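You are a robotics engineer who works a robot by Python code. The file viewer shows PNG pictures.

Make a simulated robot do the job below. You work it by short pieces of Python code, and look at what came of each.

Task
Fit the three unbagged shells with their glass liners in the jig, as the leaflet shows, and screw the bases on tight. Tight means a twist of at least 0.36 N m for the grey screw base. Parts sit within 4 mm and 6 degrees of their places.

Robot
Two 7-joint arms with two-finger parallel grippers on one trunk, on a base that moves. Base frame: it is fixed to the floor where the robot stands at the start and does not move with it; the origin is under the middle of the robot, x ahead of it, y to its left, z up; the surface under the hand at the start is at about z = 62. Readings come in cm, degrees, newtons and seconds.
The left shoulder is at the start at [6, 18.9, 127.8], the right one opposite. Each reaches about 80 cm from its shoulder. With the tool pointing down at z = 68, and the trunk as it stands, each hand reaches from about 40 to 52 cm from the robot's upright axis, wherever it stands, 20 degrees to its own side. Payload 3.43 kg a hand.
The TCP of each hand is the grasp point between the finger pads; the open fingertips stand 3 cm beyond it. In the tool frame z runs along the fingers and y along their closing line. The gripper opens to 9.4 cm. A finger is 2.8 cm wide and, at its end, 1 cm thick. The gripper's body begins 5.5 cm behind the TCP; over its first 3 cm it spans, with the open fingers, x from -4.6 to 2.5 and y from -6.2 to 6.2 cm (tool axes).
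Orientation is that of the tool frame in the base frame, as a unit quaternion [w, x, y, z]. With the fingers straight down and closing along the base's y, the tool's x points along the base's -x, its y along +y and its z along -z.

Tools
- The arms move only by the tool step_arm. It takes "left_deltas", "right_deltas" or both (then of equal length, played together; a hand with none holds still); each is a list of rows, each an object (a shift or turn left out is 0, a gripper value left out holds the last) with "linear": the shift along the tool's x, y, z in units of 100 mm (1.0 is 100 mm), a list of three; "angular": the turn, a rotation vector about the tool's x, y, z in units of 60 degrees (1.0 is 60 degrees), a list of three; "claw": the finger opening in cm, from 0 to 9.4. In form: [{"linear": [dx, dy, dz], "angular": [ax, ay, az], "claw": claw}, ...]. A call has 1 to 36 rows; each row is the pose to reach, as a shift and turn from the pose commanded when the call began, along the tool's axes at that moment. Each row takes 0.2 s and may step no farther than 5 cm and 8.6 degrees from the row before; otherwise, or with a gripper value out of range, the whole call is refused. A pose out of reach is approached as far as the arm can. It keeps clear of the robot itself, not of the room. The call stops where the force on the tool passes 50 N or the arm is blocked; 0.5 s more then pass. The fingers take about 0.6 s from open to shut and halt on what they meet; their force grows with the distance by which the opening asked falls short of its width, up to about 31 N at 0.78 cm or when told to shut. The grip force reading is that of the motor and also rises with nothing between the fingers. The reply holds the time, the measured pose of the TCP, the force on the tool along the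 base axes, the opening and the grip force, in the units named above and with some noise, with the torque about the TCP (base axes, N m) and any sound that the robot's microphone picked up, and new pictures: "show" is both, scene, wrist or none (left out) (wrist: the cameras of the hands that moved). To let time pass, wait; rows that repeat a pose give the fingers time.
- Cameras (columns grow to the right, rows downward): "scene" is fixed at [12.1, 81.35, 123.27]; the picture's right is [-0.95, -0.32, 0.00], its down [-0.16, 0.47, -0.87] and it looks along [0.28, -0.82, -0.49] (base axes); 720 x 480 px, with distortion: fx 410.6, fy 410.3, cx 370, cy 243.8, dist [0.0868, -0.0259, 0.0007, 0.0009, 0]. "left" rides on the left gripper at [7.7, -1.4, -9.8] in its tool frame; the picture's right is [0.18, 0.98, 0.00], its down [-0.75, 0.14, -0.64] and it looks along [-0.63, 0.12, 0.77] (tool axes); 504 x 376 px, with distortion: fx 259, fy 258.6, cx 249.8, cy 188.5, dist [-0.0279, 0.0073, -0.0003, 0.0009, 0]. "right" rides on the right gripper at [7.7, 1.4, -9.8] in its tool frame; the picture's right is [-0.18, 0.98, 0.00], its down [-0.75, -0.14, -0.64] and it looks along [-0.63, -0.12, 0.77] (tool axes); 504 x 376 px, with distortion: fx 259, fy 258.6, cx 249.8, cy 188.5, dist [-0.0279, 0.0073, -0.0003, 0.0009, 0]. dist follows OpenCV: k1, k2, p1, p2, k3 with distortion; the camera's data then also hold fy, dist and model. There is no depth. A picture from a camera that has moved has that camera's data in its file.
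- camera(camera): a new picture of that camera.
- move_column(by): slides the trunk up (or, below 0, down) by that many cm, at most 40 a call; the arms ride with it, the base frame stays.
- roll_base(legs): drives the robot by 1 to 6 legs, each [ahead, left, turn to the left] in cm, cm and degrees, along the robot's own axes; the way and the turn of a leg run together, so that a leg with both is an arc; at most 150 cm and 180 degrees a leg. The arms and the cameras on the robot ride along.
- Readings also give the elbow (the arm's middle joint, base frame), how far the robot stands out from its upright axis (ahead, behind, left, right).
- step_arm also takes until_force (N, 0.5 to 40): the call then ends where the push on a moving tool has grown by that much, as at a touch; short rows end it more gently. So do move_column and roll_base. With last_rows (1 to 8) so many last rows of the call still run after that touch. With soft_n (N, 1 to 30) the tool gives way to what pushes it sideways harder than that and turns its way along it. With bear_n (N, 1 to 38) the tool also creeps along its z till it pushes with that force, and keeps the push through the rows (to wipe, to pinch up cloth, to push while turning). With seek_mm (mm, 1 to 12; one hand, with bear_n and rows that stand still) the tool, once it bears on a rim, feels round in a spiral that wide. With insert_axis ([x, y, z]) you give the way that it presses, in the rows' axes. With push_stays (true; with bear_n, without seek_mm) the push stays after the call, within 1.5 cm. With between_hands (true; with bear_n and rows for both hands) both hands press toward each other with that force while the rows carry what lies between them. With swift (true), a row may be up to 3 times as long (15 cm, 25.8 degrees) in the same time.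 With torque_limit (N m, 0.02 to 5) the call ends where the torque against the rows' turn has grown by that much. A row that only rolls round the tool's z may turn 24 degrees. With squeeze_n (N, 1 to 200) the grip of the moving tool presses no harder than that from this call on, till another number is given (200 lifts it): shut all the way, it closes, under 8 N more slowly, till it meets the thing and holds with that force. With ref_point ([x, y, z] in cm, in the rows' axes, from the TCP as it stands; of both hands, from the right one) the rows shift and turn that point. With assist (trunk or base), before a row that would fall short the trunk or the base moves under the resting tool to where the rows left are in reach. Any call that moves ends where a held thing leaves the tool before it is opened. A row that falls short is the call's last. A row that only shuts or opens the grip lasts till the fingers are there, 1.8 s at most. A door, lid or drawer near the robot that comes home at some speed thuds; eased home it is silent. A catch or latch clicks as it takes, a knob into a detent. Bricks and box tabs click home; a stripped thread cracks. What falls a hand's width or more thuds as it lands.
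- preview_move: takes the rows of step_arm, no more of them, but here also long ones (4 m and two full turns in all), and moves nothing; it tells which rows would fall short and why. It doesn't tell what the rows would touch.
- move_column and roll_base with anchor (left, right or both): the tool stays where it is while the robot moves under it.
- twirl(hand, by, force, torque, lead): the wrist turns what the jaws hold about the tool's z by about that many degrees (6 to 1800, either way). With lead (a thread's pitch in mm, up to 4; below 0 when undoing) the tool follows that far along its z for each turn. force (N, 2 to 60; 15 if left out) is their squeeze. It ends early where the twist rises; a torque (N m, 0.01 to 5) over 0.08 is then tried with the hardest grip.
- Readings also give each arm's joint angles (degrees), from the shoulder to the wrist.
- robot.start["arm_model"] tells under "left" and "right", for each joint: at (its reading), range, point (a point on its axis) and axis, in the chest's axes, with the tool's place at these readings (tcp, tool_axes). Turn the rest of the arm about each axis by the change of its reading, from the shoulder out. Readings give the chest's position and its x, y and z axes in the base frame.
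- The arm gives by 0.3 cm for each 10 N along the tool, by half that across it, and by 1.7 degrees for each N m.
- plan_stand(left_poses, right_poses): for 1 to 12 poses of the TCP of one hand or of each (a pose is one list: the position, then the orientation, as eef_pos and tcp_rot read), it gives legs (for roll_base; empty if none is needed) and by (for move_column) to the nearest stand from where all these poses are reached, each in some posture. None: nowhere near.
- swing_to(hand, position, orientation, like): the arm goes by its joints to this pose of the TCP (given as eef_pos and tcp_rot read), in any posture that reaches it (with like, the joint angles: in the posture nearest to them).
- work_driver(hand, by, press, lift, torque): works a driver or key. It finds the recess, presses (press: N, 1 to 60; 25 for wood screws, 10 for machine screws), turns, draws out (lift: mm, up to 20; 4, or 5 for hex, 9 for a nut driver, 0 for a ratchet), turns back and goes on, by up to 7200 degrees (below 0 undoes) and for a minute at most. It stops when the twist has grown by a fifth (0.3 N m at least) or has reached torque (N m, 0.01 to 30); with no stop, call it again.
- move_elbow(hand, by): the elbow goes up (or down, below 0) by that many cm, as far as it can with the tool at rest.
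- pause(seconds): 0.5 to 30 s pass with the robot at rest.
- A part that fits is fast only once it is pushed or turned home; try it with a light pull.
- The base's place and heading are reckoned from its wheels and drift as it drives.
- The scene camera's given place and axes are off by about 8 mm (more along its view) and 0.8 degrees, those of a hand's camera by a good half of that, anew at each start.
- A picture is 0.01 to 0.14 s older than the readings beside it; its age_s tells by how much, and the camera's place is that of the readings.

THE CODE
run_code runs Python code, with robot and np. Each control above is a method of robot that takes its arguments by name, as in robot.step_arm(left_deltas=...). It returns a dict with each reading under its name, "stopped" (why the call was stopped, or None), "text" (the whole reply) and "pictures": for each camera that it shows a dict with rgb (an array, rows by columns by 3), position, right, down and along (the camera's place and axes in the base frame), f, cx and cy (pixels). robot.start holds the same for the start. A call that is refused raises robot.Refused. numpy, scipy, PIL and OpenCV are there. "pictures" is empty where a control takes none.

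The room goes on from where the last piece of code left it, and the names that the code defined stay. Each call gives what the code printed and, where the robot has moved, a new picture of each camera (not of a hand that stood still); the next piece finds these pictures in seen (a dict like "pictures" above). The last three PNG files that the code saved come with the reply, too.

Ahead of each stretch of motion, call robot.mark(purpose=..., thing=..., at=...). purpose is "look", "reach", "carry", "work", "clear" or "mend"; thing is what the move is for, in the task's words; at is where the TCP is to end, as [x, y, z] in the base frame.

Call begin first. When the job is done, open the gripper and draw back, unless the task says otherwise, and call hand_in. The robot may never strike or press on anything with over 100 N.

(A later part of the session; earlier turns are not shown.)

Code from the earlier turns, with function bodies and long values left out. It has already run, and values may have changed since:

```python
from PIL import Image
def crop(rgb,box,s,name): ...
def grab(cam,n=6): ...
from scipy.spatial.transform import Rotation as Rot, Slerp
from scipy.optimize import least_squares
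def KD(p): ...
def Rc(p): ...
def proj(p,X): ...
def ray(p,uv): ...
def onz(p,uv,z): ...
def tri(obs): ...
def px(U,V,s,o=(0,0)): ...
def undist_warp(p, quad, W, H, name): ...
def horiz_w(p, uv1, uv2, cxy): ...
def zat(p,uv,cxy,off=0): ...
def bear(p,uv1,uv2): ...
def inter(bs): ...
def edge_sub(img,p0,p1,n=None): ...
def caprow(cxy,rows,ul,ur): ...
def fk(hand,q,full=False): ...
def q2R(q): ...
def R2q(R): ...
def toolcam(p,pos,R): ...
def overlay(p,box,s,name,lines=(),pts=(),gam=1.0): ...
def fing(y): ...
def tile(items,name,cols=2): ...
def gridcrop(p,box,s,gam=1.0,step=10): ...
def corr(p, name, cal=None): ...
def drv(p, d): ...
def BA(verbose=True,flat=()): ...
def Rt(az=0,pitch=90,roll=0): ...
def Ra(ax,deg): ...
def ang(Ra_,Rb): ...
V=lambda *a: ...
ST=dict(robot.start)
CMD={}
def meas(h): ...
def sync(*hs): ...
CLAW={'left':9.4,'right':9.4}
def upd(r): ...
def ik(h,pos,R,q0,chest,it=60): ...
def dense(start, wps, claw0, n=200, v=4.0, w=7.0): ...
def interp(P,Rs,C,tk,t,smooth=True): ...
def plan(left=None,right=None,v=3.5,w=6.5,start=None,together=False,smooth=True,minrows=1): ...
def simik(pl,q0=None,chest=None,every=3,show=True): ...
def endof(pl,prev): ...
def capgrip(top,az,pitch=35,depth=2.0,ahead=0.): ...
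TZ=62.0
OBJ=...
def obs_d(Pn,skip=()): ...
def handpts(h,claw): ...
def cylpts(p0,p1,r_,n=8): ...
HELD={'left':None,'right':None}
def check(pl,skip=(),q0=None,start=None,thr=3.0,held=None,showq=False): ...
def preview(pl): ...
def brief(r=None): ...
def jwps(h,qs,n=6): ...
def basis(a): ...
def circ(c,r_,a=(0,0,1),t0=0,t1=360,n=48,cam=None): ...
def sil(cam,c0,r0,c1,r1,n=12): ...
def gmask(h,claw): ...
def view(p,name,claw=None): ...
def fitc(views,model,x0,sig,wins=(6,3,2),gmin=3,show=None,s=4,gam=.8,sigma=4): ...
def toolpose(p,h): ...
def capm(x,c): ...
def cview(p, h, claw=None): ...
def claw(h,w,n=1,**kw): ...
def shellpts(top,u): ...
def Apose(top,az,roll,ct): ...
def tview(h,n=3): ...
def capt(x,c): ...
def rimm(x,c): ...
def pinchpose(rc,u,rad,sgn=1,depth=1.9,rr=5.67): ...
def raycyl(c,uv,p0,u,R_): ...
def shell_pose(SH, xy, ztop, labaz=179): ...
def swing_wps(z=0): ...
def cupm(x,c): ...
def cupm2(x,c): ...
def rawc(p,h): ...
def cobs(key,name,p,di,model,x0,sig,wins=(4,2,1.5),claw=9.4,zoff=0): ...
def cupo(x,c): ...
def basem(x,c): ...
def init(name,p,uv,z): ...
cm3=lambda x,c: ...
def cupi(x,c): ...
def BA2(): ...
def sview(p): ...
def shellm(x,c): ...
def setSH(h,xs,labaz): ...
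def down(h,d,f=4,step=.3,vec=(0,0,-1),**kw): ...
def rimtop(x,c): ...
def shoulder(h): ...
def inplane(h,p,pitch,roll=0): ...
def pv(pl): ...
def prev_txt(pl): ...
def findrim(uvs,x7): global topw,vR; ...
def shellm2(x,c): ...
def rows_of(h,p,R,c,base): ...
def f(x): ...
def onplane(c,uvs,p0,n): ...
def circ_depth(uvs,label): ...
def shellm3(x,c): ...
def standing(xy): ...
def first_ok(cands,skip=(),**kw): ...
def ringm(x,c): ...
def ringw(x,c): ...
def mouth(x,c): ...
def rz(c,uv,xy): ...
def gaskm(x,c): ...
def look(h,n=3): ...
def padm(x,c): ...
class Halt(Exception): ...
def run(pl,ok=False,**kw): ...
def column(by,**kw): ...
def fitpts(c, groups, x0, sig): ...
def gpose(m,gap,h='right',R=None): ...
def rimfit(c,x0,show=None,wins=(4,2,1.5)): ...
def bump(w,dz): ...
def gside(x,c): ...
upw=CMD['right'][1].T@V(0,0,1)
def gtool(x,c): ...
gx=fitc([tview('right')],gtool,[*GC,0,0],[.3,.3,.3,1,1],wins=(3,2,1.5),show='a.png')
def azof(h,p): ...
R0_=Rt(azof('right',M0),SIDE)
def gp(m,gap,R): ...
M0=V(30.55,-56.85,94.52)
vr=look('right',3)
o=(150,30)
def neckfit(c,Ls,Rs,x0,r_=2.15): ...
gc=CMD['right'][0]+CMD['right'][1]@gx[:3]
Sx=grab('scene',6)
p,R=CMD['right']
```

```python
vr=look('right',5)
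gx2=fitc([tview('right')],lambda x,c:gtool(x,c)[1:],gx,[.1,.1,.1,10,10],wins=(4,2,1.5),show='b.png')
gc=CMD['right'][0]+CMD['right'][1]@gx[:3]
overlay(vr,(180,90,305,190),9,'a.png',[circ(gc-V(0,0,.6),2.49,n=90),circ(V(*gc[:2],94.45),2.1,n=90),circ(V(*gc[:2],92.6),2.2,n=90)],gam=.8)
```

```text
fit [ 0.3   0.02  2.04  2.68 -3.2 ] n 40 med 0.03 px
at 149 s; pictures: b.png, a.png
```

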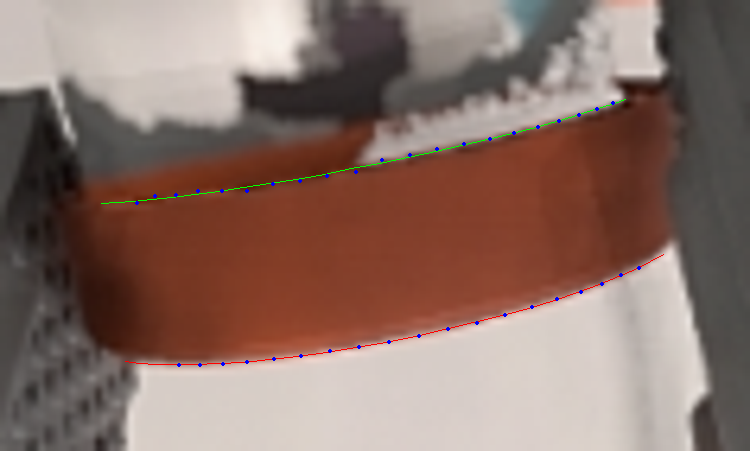

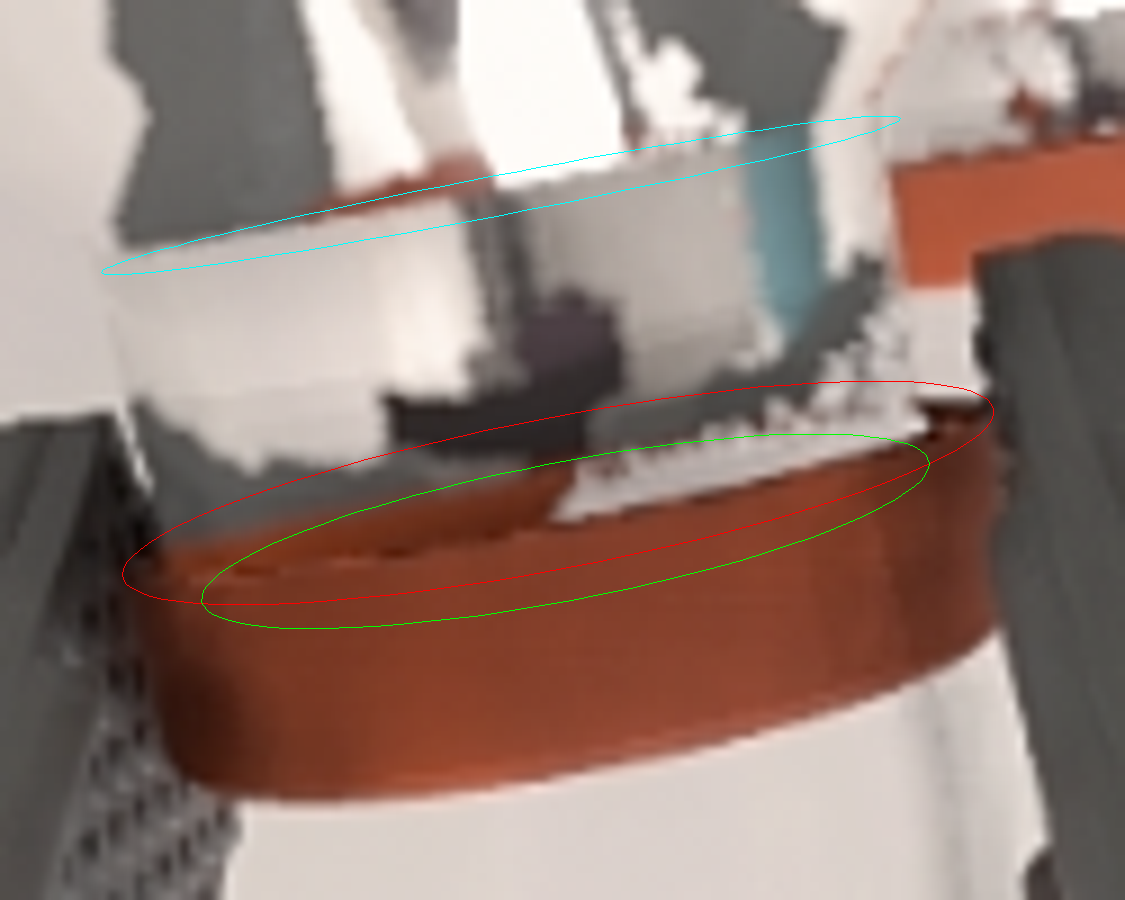

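```python
p,R=CMD['right']; a_t=Rot.from_rotvec(np.radians([gx2[3],gx2[4],0])).as_matrix()@upw; aw=R@a_t; print('axis',aw)
fw=R[:,2]*[1,1,0]; fw/=np.linalg.norm(fw); tilt=np.degrees(np.arctan2(aw@fw,aw[2])); print(tilt)
Rn=Ra(R[:,1],-tilt)@R; print((Rn@a_t))
gc=p+R@gx2[:3]; gcn=gc+fw*.2+V(0,0,.2); pn=gcn-Rn@gx2[:3]
run({'right':(np.array([(p+pn)/2+V(0,0,.1),pn]),np.array([Ra(R[:,1],-tilt/2)@R,Rn]),np.zeros(2))},quiet=True)
def press(h,n=6,**kw):
    p,R=CMD[h]; return run({h:(np.array([p]*n),np.array([R]*n),np.full(n,CLAW[h]))},ok=True,insert_axis=(R.T@V(0,0,-1)).tolist(),**kw)
r=down('right',1.5,3,.15)
print('gasket bottom - mouth',CMD['right'][0]+CMD['right'][1]@gx2[:3]-V(0,0,.6)-M0)
```

```text
axis [-0.05  0.03  1.  ]
-3.504883950515587
[0.   0.01 1.  ]
t 152.1 stopped stopped in row 8 (right hand): the force on the tool changed by as much as was asked; the commanded pose now lies on the row's line, as far along as the tool got
  left [ 31.96  -3.02 130.15] dcmd [-0.06 -0.13  0.08] 0.0deg F [0.2, 0.7, -0.1] T [-0.01, 0.0, 0.0] w 9.2 0.0 q [3, 4, -9, 128, 1, 17, -1]
  right [ 29.07 -56.33  95.19] dcmd [ 0.05 -0.14  0.7 ] 0.5deg F [-1.0, 0.6, -0.2] T [0.19, 0.02, -0.01] w 4.96 31.1 q [19, 46, 55, 97, 1, -84, 1]
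  > right joints allow a turn about the tool's z of: [170.0, -170.0]
  > heard: snap
  > stops so far: 1
  > stopped in row 8 (right hand): the force on the tool changed by as much as was asked; the commanded pose now lies on the row's line, as far along as the tool got
gasket bottom - mouth [ 0.17 -0.06 -1.02]
at 152 s; pictures: scene, right
```

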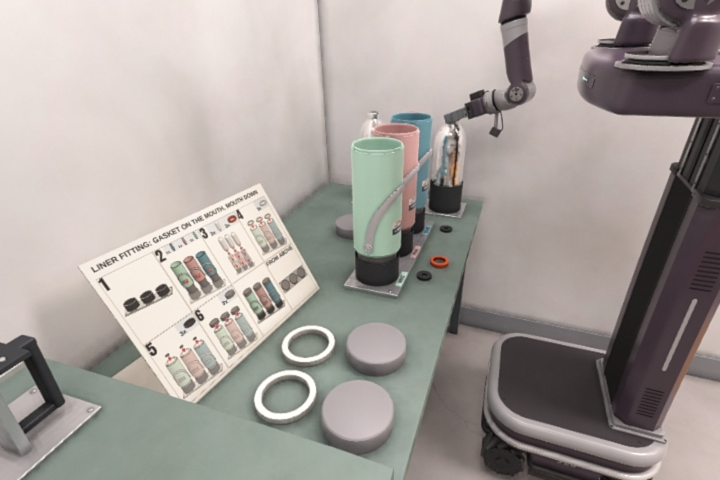

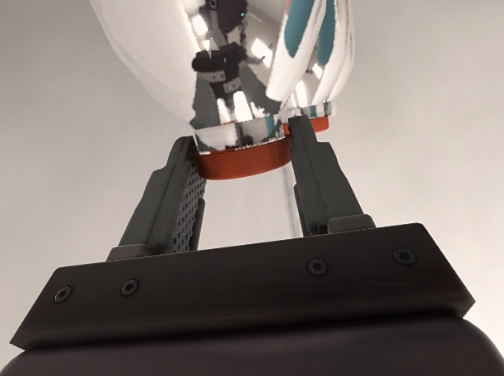

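```python
p,R=CMD['right']; gc=p+R@gx2[:3]; fw=R[:,2]*[1,1,0]; fw/=np.linalg.norm(fw)
robot.mark(purpose='work',thing='liner, trying the hold in the rack',at=(p+V(0,0,1)).tolist())
run(plan(right=[(p+V(0,0,1.0),R)],v=.5,minrows=4),quiet=True)
before=tview('right',3); P0,R0c=CMD['right']; gc=P0+R0c@gx2[:3]
def turnrows(ax,degs,hold=0):
    Rs=[Ra(ax,d)@R0c for d in degs]; Rs+=[Rs[-1]]*hold
    return {'right':(np.array([gc-Rr@gx2[:3] for Rr in Rs]),np.array(Rs),np.zeros(len(Rs)))}
r=run(turnrows(fw,-np.arange(1,15)*.3),torque_limit=.9)
print('turned',np.degrees(Rot.from_matrix(CMD['right'][1]@R0c.T).as_rotvec())@fw,'T about roll axis',np.array(ST['right_torque'])@fw)
after=tview('right',3)
tile([Image.fromarray(c['rgb']).crop((100,0,380,200)).resize((840,600),Image.BICUBIC) for c in(before,after)],'a.png')
```

```text
t 157.5 stopped stopped in row 12 (right hand): the torque grew by the amount asked; the commanded pose is now the measured one
  left [ 31.92  -3.07 130.17] dcmd [-0.1  -0.18  0.1 ] 0.1deg F [-0.2, -0.6, -0.1] T [0.0, -0.04, 0.0] w 9.2 0.1 q [3, 4, -9, 128, 1, 17, -1]
  right [ 28.94 -55.91  96.13] dcmd [ 0.06  0.17 -0.08] 2.6deg F [0.5, 1.6, -0.3] T [0.18, -0.07, 0.01] w 4.95 30.4 q [18, 44, 55, 98, 3, -83, -1]
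  > right joints allow a turn about the tool's z of: [170.0, -170.0]
  > stops so far: 1
  > stopped in row 12 (right hand): the torque grew by the amount asked; the commanded pose is now the measured one
turned -1.6223971854989694 T about roll axis 0.1930947814450816
at 158 s; pictures: scene, right, a.png
```

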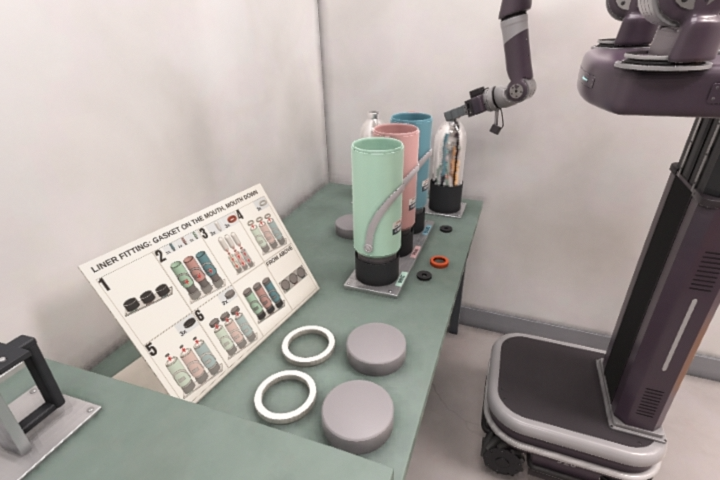

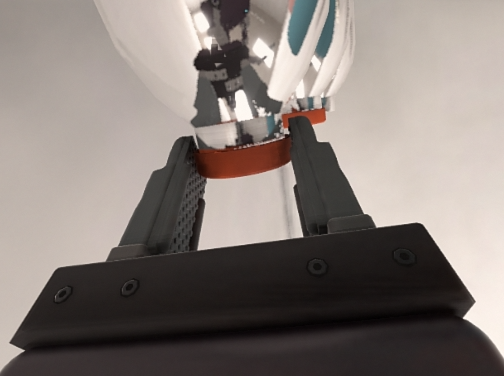

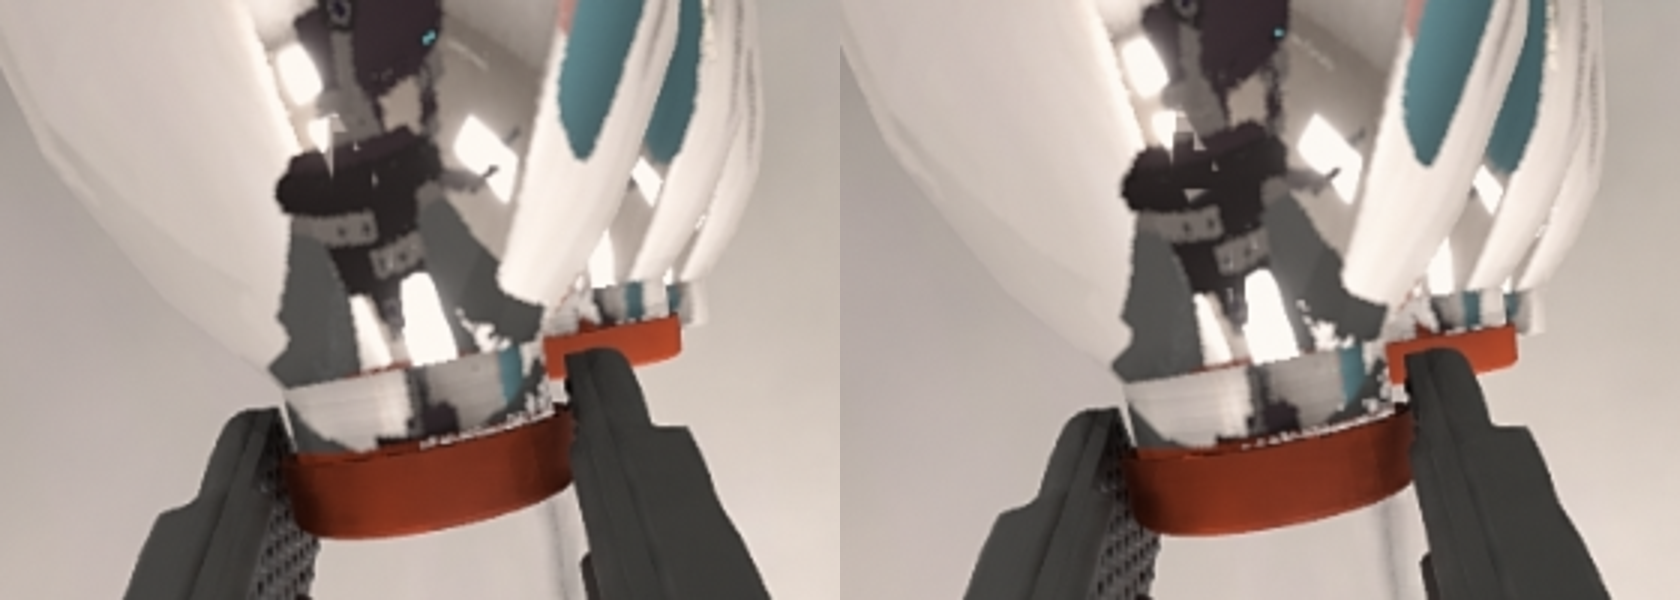

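```python
R0c=Ra(fw,-.6)@R0c
run(turnrows(fw,[-.5,0],2))
before=tview('right',3)
r=run(turnrows(R0c[:,1],np.arange(1,11)*.25),torque_limit=.2)
print('turned',np.degrees(Rot.from_matrix(CMD['right'][1]@R0c.T).as_rotvec())@R0c[:,1],'T',np.array(ST['right_torque'])@R0c[:,1])
after=tview('right',3)
tile([Image.fromarray(c['rgb']).crop((100,0,380,200)).resize((840,600),Image.BICUBIC) for c in(before,after)],'a.png')
for c in(before,after): fitc([c],lambda x,c:gtool(x,c)[1:],gx2,[.01,.01,.01,10,10],wins=(4,2,1.5))
```

```text
t 158.4 stopped None
  left [ 31.94  -3.03 130.15] dcmd [-0.08 -0.14  0.08] 0.0deg F [0.0, 0.8, 0.5] T [-0.02, -0.03, -0.02] w 9.2 0.0 q [3, 4, -9, 128, 1, 17, -1]
  right [ 29.03 -56.27  96.19] dcmd [ 0.18 -0.12 -0.02] 0.5deg F [-0.5, -0.8, 0.0] T [0.11, 0.06, 0.04] w 4.95 31.2 q [19, 44, 55, 98, 1, -83, 0]
  > left_mean force: [0.61, 0.24, 0.23]
  > right_mean force: [-0.01, 0.2, -0.09]
  > right joints allow a turn about the tool's z of: [170.0, -170.0]
  > stops so far: 1
t 161.7 stopped None
  left [ 31.94  -3.03 130.15] dcmd [-0.08 -0.14  0.08] 0.0deg F [0.6, 0.0, 0.3] T [0.0, 0.01, -0.01] w 9.2 0.0 q [3, 4, -9, 128, 1, 17, -1]
  right [ 28.92 -56.13  96.17] dcmd [ 0.02  0.04 -0.12] 0.7deg F [1.4, 0.8, -0.3] T [0.15, -0.19, -0.02] w 4.95 31.0 q [19, 42, 54, 100, 2, -81, 0]
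  > right joints allow a turn about the tool's z of: [170.0, -170.0]
  > stops so far: 1
turned 1.9924280398629766 T -0.1255526131577862
fit [ 0.3   0.02  2.04  0.21 -3.21] n 38 med 0.08 px
fit [ 0.3   0.02  2.03  0.54 -5.72] n 38 med 0.19 px
at 162 s; pictures: scene, right, a.png
```

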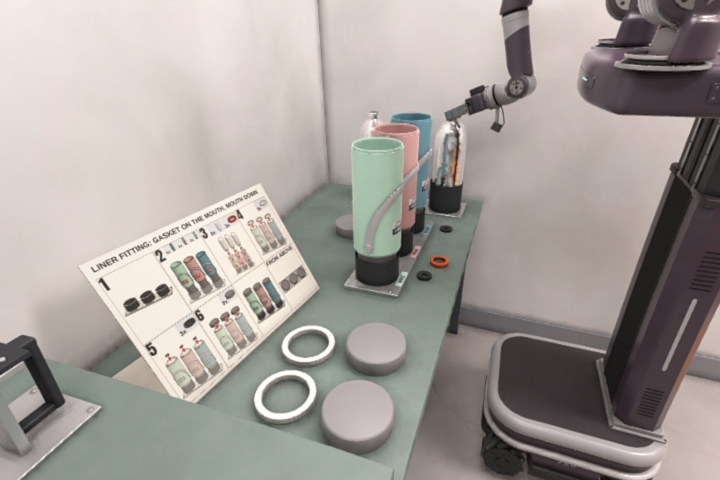

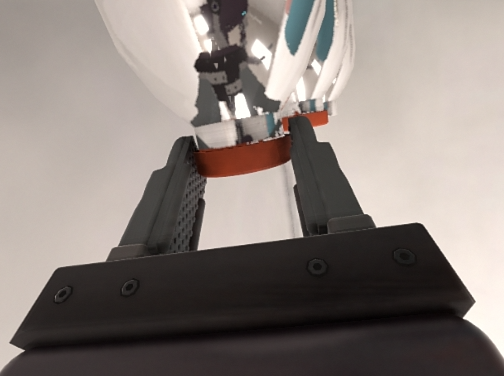

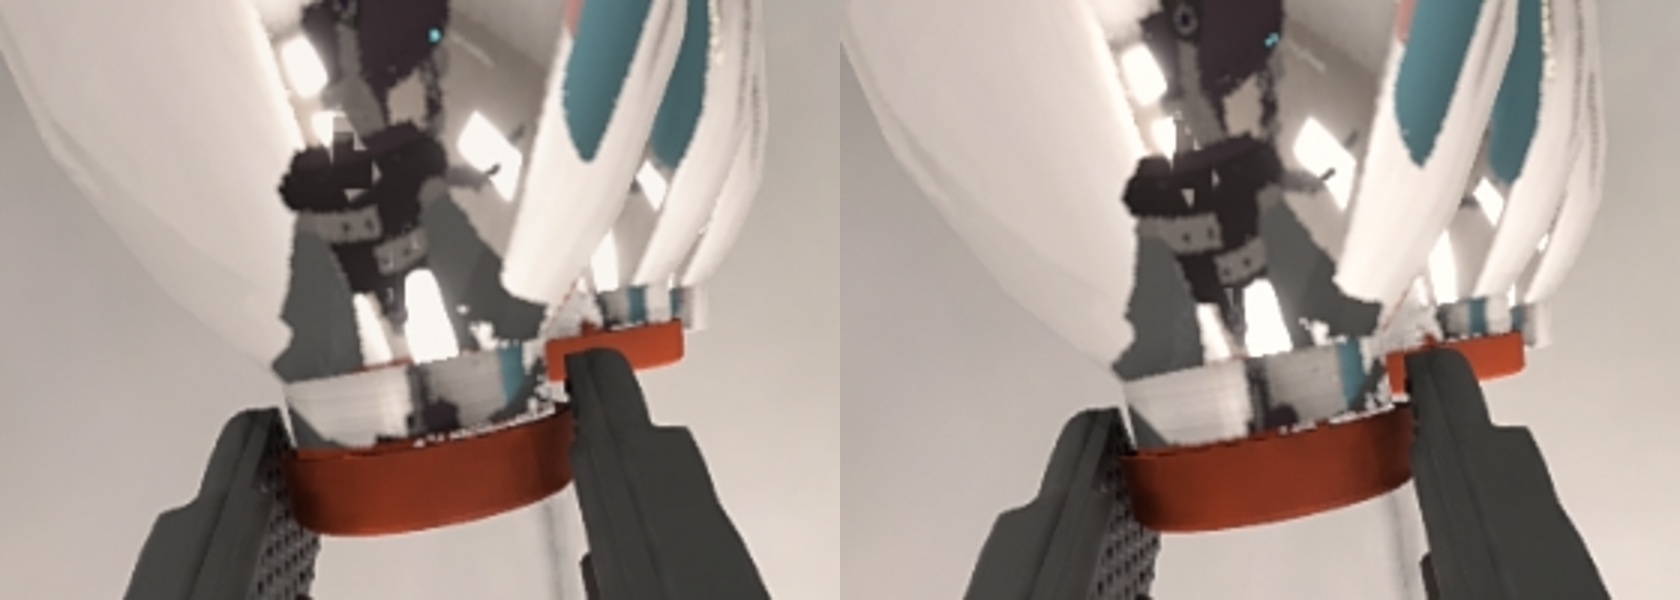

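```python
gx3=fitc([after],lambda x,c:gtool(x,c)[1:],gx2,[.01,.01,.01,10,10],wins=(4,2,1.5))
p,R=CMD['right']; GCt=gx3[:3].copy(); gc=p+R@GCt
R=Ra(R[:,1],-.5)@R; UPt=R.T@V(0,0,1); print('axis in tool',UPt,'fit',Rot.from_rotvec(np.radians([gx3[3],gx3[4],0])).as_matrix()@upw)
def linerpts(g,a): return np.r_[cylpts(g,g-a*2,2.6,2),cylpts(g-a*5,g-a*6,4.9,2),cylpts(g-a*8,g-a*27,5.4,6),cylpts(g-a*29.5,g-a*31,3.5,2)]
HELD['right']=linerpts(GCt,UPt); OBJ.pop('liner0'); OBJ['rack0']=[(30.6,-56.9,5.7,TZ,72.6)]
robot.mark(purpose='carry',thing='front liner',at=[36,-18,110])
pl=plan(right=[(gc+V(0,0,3)-R@GCt,R),(gc+V(0,0,15)-R@GCt,R)],v=2.0); check(pl,skip=('rack0','table'))
if pv(pl):
    run(pl); Sx=grab('scene',10); crop(Sx['rgb'],(420,130,485,195),16,'a.png')
```

```text
fit [ 0.3   0.02  2.03  0.54 -5.72] n 38 med 0.19 px
axis in tool [-0.9  -0.   -0.43] fit [-0.9   0.   -0.43]
rows 9 ikerr {'right': [0.0, 0.0]} near {('right', 'held', 'liner1'): (2.4, 8)}
PREVIEW every row is in reach
t 164.5 stopped None
  left [ 31.95  -3.03 130.15] dcmd [-0.07 -0.14  0.08] 0.0deg F [-0.2, -0.2, -0.2] T [0.03, 0.01, -0.02] w 9.2 0.0 q [3, 4, -9, 128, 1, 17, -1]
  right [ 28.96 -56.28 111.35] dcmd [ 0.05 -0.15  0.19] 0.8deg F [-0.2, 0.0, -4.3] T [0.05, 0.08, -0.03] w 4.95 29.8 q [19, 12, 43, 124, 2, -63, 0]
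  > right joints allow a turn about the tool's z of: [170.0, -170.0]
  > stops so far: 1
at 165 s; pictures: scene, right, a.png
```

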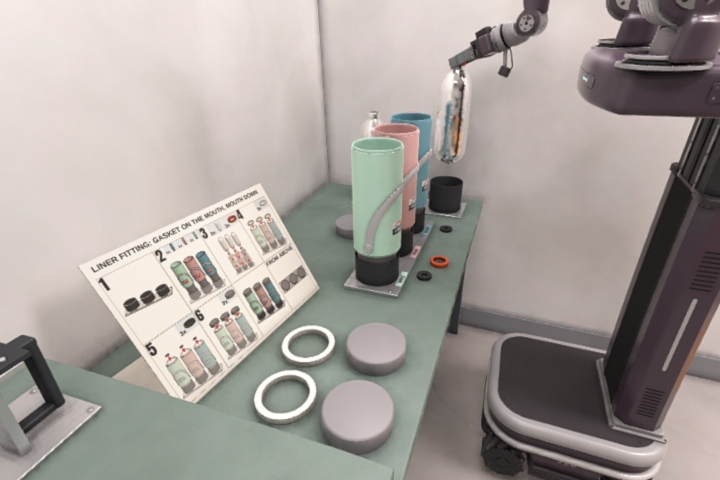

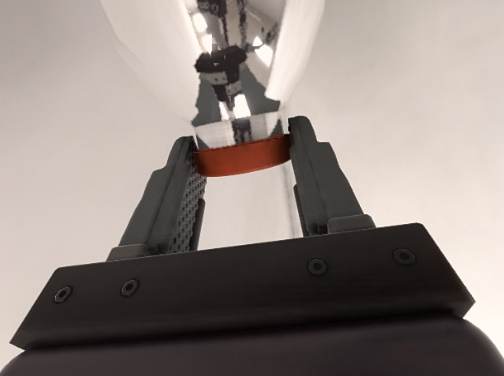

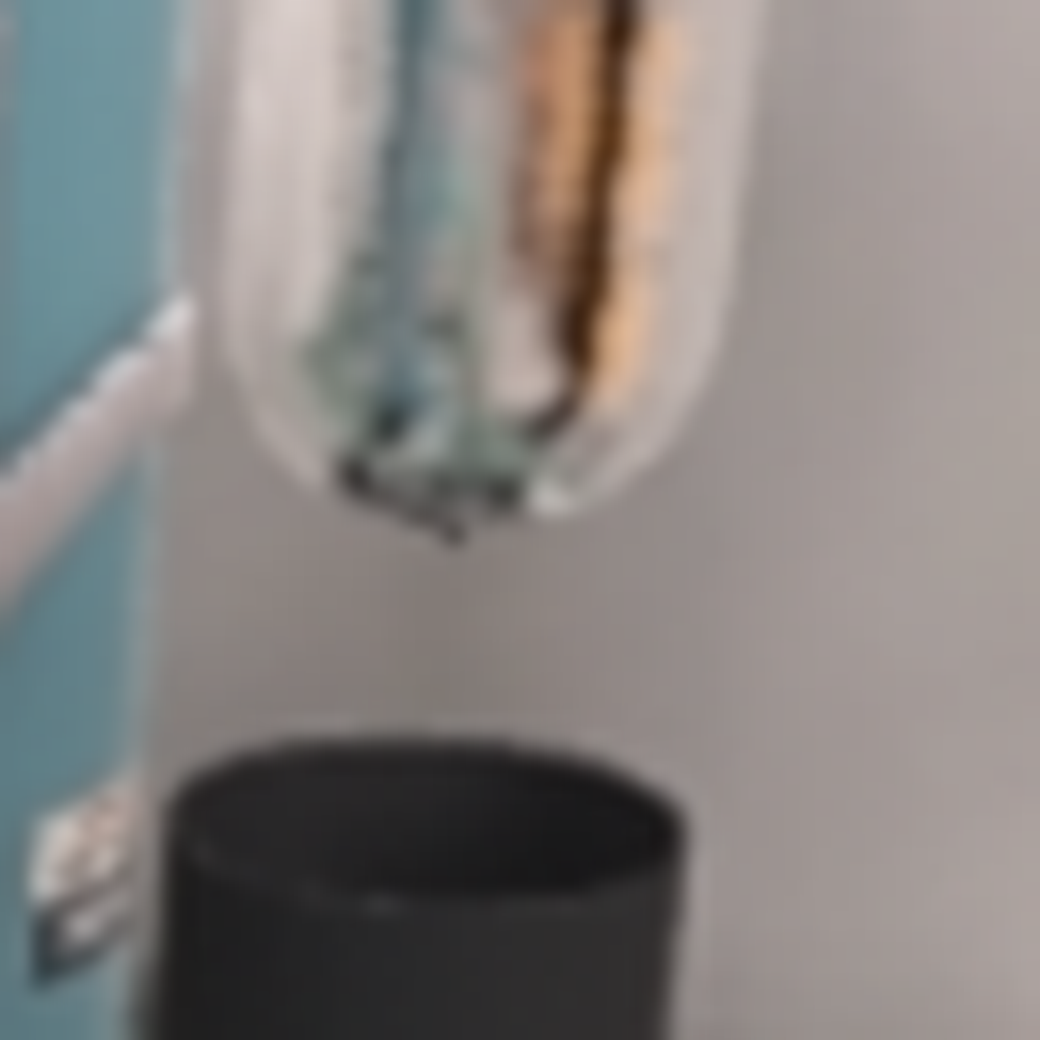

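```python
column(8)
p,R=CMD['right']; azR=np.degrees(np.arctan2(R[1,2],R[0,2]))
def base_orient(up_t):
    # tool orientation at azimuth 0 that keeps the liner plumb, closing line level
    up=up_t/np.linalg.norm(up_t); y=V(0,1,0)-up*up[1]; y/=np.linalg.norm(y); return np.array([np.cross(y,up),y,up])
RF0=base_orient(UPt)
def Lpose(g,az,roll): R=Ra('z',az)@Ra('x',roll)@RF0; return (np.array(g,float)-R@GCt,R)
HO=V(37,-15,113)
w1=[Lpose((31,-50,126),-8,0),Lpose((33,-36,130),12,-25),Lpose((36,-21,123),35,-90)]
w2=[Lpose((37,-16,116),46,-135),Lpose(HO,52,-180)]
pl1=plan(right=w1,v=2.5,w=4.5); q1=check(pl1,showq=4); s1=endof(pl1,CMD)
pl2=plan(right=w2,v=2.5,w=4.5,start=s1); check(pl2,q0=q1,start=s1,showq=4)
pv(plan(right=w1+w2,v=2.5,w=4.5))
```

```text
t 166.1 stopped None
  left [ 31.92  -3.08 137.96] dcmd [0. 0. 0.] 0.0deg F [0.4, 0.3, 0.6] T [0.0, 0.03, -0.02] w 9.2 0.1 q [3, 4, -9, 128, 1, 17, -1]
  right [ 29.18 -56.21 119.25] dcmd [0. 0. 0.] 0.0deg F [-0.4, 0.8, -4.8] T [0.05, 0.07, -0.02] w 4.95 30.1 q [19, 12, 43, 124, 2, -64, 0]
  > stops so far: 1
right 0 [ 29. -56. 120.] [ 19.  11.  42. 125.   0. -62.   0.] 0.0 0.0
right 4 [ 29. -49. 127.] [ 13.  -3.  34. 134.  -7. -50.   1.] 0.0 0.0
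right 8 [ 30. -41. 130.] [ -4.  -6.  30. 135.   8. -45. -18.] 0.0 0.0
right 12 [ 31. -35. 131.] [-19.  -2.  27. 132.  23. -46. -40.] 0.0 0.0
right 16 [ 32. -29. 130.] [-28.   4.  28. 128.  31. -53. -57.] 0.0 0.0
right 20 [ 33. -25. 129.] [-35.  12.  30. 122.  33. -63. -71.] 0.0 0.0
right 24 [ 34. -22. 126.] [-38.  23.  34. 115.  31. -78. -84.] 0.0 0.0
right 27 [ 34. -21. 123.] [-38.  31.  37. 110.  28. -88. -91.] 0.0 0.0
rows 28 ikerr {'right': [0.0, 0.0]} near {}
right 0 [ 34. -21. 123.] [-38.  32.  37. 109.  28. -89. -92.] 0.0 0.0
right 4 [ 35. -19. 119.] [ -37.   45.   38.   98.   21. -100. -107.] 0.0 0.0
right 8 [ 35. -17. 116.] [ -34.   54.   40.   87.   11. -106. -123.] 0.0 0.0
right 12 [ 35. -17. 114.] [ -29.   60.   43.   76.   -3. -109. -140.] 0.0 0.0
right 16 [ 36. -16. 113.] [ -24.   61.   54.   58.  -16. -107. -157.] 0.0 0.0
right 20 [ 36. -16. 112.] [ -19.   61.   76.   22.  -29.  -97. -167.] 0.0 0.0
right 21 [ 36. -16. 112.] [ -19.   62.   76.   21.  -30.  -97. -168.] 0.0 0.0
rows 22 ikerr {'right': [0.0, 0.0]} near {('Lhand', 'Rheld'): (1.6, 21)}
PREVIEW every row is in reach
at 166 s; pictures: scene, right, left
```

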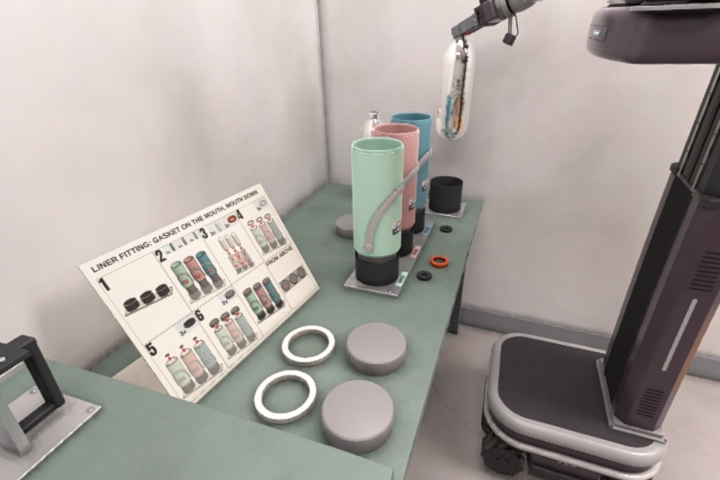

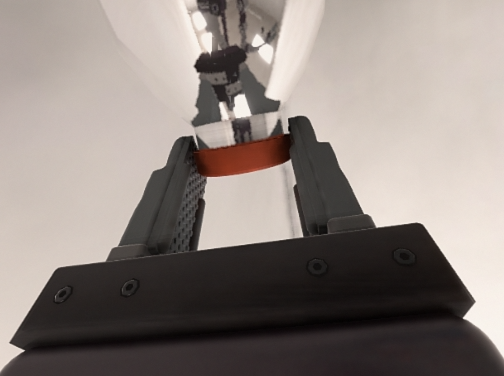

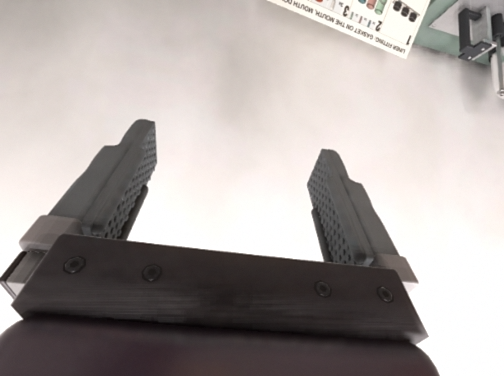

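```python
import inspect,time
from PIL import Image
for c in ['scene','left','right']:
    p=grab(c,3); im=Image.fromarray(np.clip(p['rgb'],0,255).astype(np.uint8)); im=im.resize((im.width*2,im.height*2),Image.LANCZOS); im.save(f'/tmp/{c}_now.png')
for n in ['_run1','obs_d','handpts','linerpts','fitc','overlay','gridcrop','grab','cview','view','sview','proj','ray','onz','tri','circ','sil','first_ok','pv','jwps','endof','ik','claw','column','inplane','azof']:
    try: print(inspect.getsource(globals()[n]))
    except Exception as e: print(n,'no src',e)
print(OBJ)
```

```text
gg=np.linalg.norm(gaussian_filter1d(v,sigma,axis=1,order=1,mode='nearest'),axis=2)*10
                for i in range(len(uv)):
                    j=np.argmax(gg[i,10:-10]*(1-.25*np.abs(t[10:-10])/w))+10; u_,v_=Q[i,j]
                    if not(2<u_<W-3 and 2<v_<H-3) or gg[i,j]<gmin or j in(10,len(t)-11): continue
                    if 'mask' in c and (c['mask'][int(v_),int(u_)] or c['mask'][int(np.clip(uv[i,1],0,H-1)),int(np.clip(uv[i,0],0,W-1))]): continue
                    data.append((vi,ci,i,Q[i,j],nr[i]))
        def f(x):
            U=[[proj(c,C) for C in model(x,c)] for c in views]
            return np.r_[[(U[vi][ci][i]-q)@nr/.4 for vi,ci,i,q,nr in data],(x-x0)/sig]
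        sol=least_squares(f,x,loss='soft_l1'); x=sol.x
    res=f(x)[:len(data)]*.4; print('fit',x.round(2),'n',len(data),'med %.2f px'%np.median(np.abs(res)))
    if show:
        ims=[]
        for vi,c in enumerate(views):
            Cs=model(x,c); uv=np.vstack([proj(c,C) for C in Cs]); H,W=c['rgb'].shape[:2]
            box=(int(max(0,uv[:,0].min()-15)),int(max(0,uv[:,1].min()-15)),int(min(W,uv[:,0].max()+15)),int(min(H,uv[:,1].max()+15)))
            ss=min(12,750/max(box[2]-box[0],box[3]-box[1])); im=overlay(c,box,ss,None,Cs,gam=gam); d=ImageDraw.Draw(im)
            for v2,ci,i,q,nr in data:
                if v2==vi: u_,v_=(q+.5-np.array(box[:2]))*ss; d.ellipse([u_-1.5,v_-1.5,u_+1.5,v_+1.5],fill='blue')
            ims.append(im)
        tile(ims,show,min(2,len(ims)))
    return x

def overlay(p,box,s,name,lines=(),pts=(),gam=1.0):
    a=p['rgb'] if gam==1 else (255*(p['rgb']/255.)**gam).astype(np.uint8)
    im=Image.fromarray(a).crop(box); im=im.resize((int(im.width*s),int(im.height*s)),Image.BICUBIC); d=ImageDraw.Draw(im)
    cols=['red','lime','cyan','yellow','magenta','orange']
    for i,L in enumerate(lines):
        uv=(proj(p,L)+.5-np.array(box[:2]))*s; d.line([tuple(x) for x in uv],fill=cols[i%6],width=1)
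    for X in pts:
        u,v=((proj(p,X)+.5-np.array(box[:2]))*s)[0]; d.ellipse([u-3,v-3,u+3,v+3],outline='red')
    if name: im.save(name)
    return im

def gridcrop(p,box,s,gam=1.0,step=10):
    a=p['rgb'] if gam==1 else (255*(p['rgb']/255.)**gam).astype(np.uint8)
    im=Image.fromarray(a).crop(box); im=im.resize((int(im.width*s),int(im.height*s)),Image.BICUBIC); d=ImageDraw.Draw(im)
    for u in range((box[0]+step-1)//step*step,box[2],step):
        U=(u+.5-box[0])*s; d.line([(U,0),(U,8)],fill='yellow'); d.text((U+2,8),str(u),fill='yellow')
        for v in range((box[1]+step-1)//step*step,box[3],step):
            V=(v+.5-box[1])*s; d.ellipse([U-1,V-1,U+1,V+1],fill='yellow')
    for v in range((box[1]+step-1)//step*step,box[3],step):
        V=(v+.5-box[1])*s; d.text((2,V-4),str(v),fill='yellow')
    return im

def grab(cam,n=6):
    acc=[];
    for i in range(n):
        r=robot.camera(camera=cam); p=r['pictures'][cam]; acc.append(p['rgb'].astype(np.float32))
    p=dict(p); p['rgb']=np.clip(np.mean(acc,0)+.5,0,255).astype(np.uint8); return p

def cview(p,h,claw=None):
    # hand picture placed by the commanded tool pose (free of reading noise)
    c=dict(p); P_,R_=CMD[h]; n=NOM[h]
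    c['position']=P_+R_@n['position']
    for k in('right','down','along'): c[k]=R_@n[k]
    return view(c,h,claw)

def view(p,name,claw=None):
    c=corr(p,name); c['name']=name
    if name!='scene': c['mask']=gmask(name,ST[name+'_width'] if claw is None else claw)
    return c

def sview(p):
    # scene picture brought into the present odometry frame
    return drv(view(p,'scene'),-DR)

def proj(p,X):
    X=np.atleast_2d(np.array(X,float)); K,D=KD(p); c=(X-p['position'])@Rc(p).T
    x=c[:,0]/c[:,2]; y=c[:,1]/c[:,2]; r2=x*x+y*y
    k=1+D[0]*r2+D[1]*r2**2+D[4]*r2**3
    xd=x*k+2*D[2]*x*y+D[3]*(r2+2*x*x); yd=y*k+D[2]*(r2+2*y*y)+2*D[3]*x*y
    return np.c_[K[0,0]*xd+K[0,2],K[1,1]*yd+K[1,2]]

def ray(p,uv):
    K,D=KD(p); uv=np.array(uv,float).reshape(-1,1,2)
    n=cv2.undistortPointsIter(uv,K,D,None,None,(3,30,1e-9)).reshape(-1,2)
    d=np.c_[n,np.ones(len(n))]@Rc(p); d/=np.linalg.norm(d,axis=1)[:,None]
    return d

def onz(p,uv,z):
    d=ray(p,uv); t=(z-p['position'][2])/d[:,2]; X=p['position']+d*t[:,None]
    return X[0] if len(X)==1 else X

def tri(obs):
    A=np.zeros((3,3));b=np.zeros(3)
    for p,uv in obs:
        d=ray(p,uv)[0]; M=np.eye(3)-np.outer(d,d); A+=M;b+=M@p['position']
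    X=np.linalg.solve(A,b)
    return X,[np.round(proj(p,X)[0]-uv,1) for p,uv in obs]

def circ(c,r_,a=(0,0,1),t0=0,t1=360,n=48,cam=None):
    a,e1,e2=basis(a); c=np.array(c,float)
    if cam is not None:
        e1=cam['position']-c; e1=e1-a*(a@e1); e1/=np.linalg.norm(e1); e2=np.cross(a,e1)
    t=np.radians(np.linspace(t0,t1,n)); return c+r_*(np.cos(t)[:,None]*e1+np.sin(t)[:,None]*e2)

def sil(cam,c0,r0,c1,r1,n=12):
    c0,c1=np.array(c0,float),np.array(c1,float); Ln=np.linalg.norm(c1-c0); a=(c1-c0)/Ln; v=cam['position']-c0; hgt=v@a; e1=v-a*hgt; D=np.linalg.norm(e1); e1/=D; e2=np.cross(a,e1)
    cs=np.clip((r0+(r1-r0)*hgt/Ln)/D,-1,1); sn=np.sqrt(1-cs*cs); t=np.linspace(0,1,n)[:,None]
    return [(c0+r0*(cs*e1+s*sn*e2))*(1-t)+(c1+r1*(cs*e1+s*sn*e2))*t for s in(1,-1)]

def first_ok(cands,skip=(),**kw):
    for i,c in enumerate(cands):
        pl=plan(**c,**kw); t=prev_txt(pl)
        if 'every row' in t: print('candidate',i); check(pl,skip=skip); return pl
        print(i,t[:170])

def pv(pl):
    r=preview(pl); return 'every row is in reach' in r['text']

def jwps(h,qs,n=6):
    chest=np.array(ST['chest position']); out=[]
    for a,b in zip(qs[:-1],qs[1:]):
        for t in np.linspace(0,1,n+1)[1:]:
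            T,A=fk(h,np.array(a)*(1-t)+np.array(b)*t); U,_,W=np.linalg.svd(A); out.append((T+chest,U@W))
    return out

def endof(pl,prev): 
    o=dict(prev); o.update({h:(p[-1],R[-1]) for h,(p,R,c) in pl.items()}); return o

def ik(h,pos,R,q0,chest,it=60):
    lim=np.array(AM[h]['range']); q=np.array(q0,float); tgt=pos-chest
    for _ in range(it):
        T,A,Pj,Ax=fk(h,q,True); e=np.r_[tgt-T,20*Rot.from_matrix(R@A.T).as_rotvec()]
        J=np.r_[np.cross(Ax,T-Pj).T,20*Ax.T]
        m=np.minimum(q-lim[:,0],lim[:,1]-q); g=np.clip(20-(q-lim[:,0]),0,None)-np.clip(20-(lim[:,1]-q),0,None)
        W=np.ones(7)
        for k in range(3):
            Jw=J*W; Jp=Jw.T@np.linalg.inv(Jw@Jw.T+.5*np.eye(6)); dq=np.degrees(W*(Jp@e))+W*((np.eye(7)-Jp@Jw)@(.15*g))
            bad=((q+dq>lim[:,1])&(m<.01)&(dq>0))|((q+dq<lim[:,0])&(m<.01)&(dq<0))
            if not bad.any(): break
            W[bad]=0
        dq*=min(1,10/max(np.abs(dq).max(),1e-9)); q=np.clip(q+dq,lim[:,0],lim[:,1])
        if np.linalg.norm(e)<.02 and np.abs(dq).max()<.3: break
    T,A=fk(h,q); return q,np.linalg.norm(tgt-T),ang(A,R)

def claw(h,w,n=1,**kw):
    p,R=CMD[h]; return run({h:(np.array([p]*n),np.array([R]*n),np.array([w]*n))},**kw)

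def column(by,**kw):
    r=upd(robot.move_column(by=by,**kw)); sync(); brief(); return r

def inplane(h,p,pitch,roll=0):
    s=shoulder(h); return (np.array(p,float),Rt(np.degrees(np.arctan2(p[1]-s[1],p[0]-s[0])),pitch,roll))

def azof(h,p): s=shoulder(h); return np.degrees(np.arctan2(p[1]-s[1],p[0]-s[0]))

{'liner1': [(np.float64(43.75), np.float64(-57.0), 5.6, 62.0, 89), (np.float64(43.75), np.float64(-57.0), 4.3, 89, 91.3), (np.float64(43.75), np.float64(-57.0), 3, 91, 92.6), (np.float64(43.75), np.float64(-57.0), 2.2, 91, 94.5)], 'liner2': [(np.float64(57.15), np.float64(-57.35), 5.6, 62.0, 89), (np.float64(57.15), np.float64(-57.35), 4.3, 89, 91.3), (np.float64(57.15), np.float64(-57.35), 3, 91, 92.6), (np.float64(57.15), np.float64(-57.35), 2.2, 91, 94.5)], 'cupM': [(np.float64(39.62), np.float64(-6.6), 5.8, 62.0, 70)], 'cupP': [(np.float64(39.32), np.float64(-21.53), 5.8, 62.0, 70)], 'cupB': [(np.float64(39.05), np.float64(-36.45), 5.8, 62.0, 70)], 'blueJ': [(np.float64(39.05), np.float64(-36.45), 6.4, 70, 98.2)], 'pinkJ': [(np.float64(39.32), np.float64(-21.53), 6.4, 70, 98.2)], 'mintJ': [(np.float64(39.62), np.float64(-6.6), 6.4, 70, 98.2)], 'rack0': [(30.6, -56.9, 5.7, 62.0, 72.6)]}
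at 166 s; pictures: scene_now.png, left_now.png, right_now.png
```

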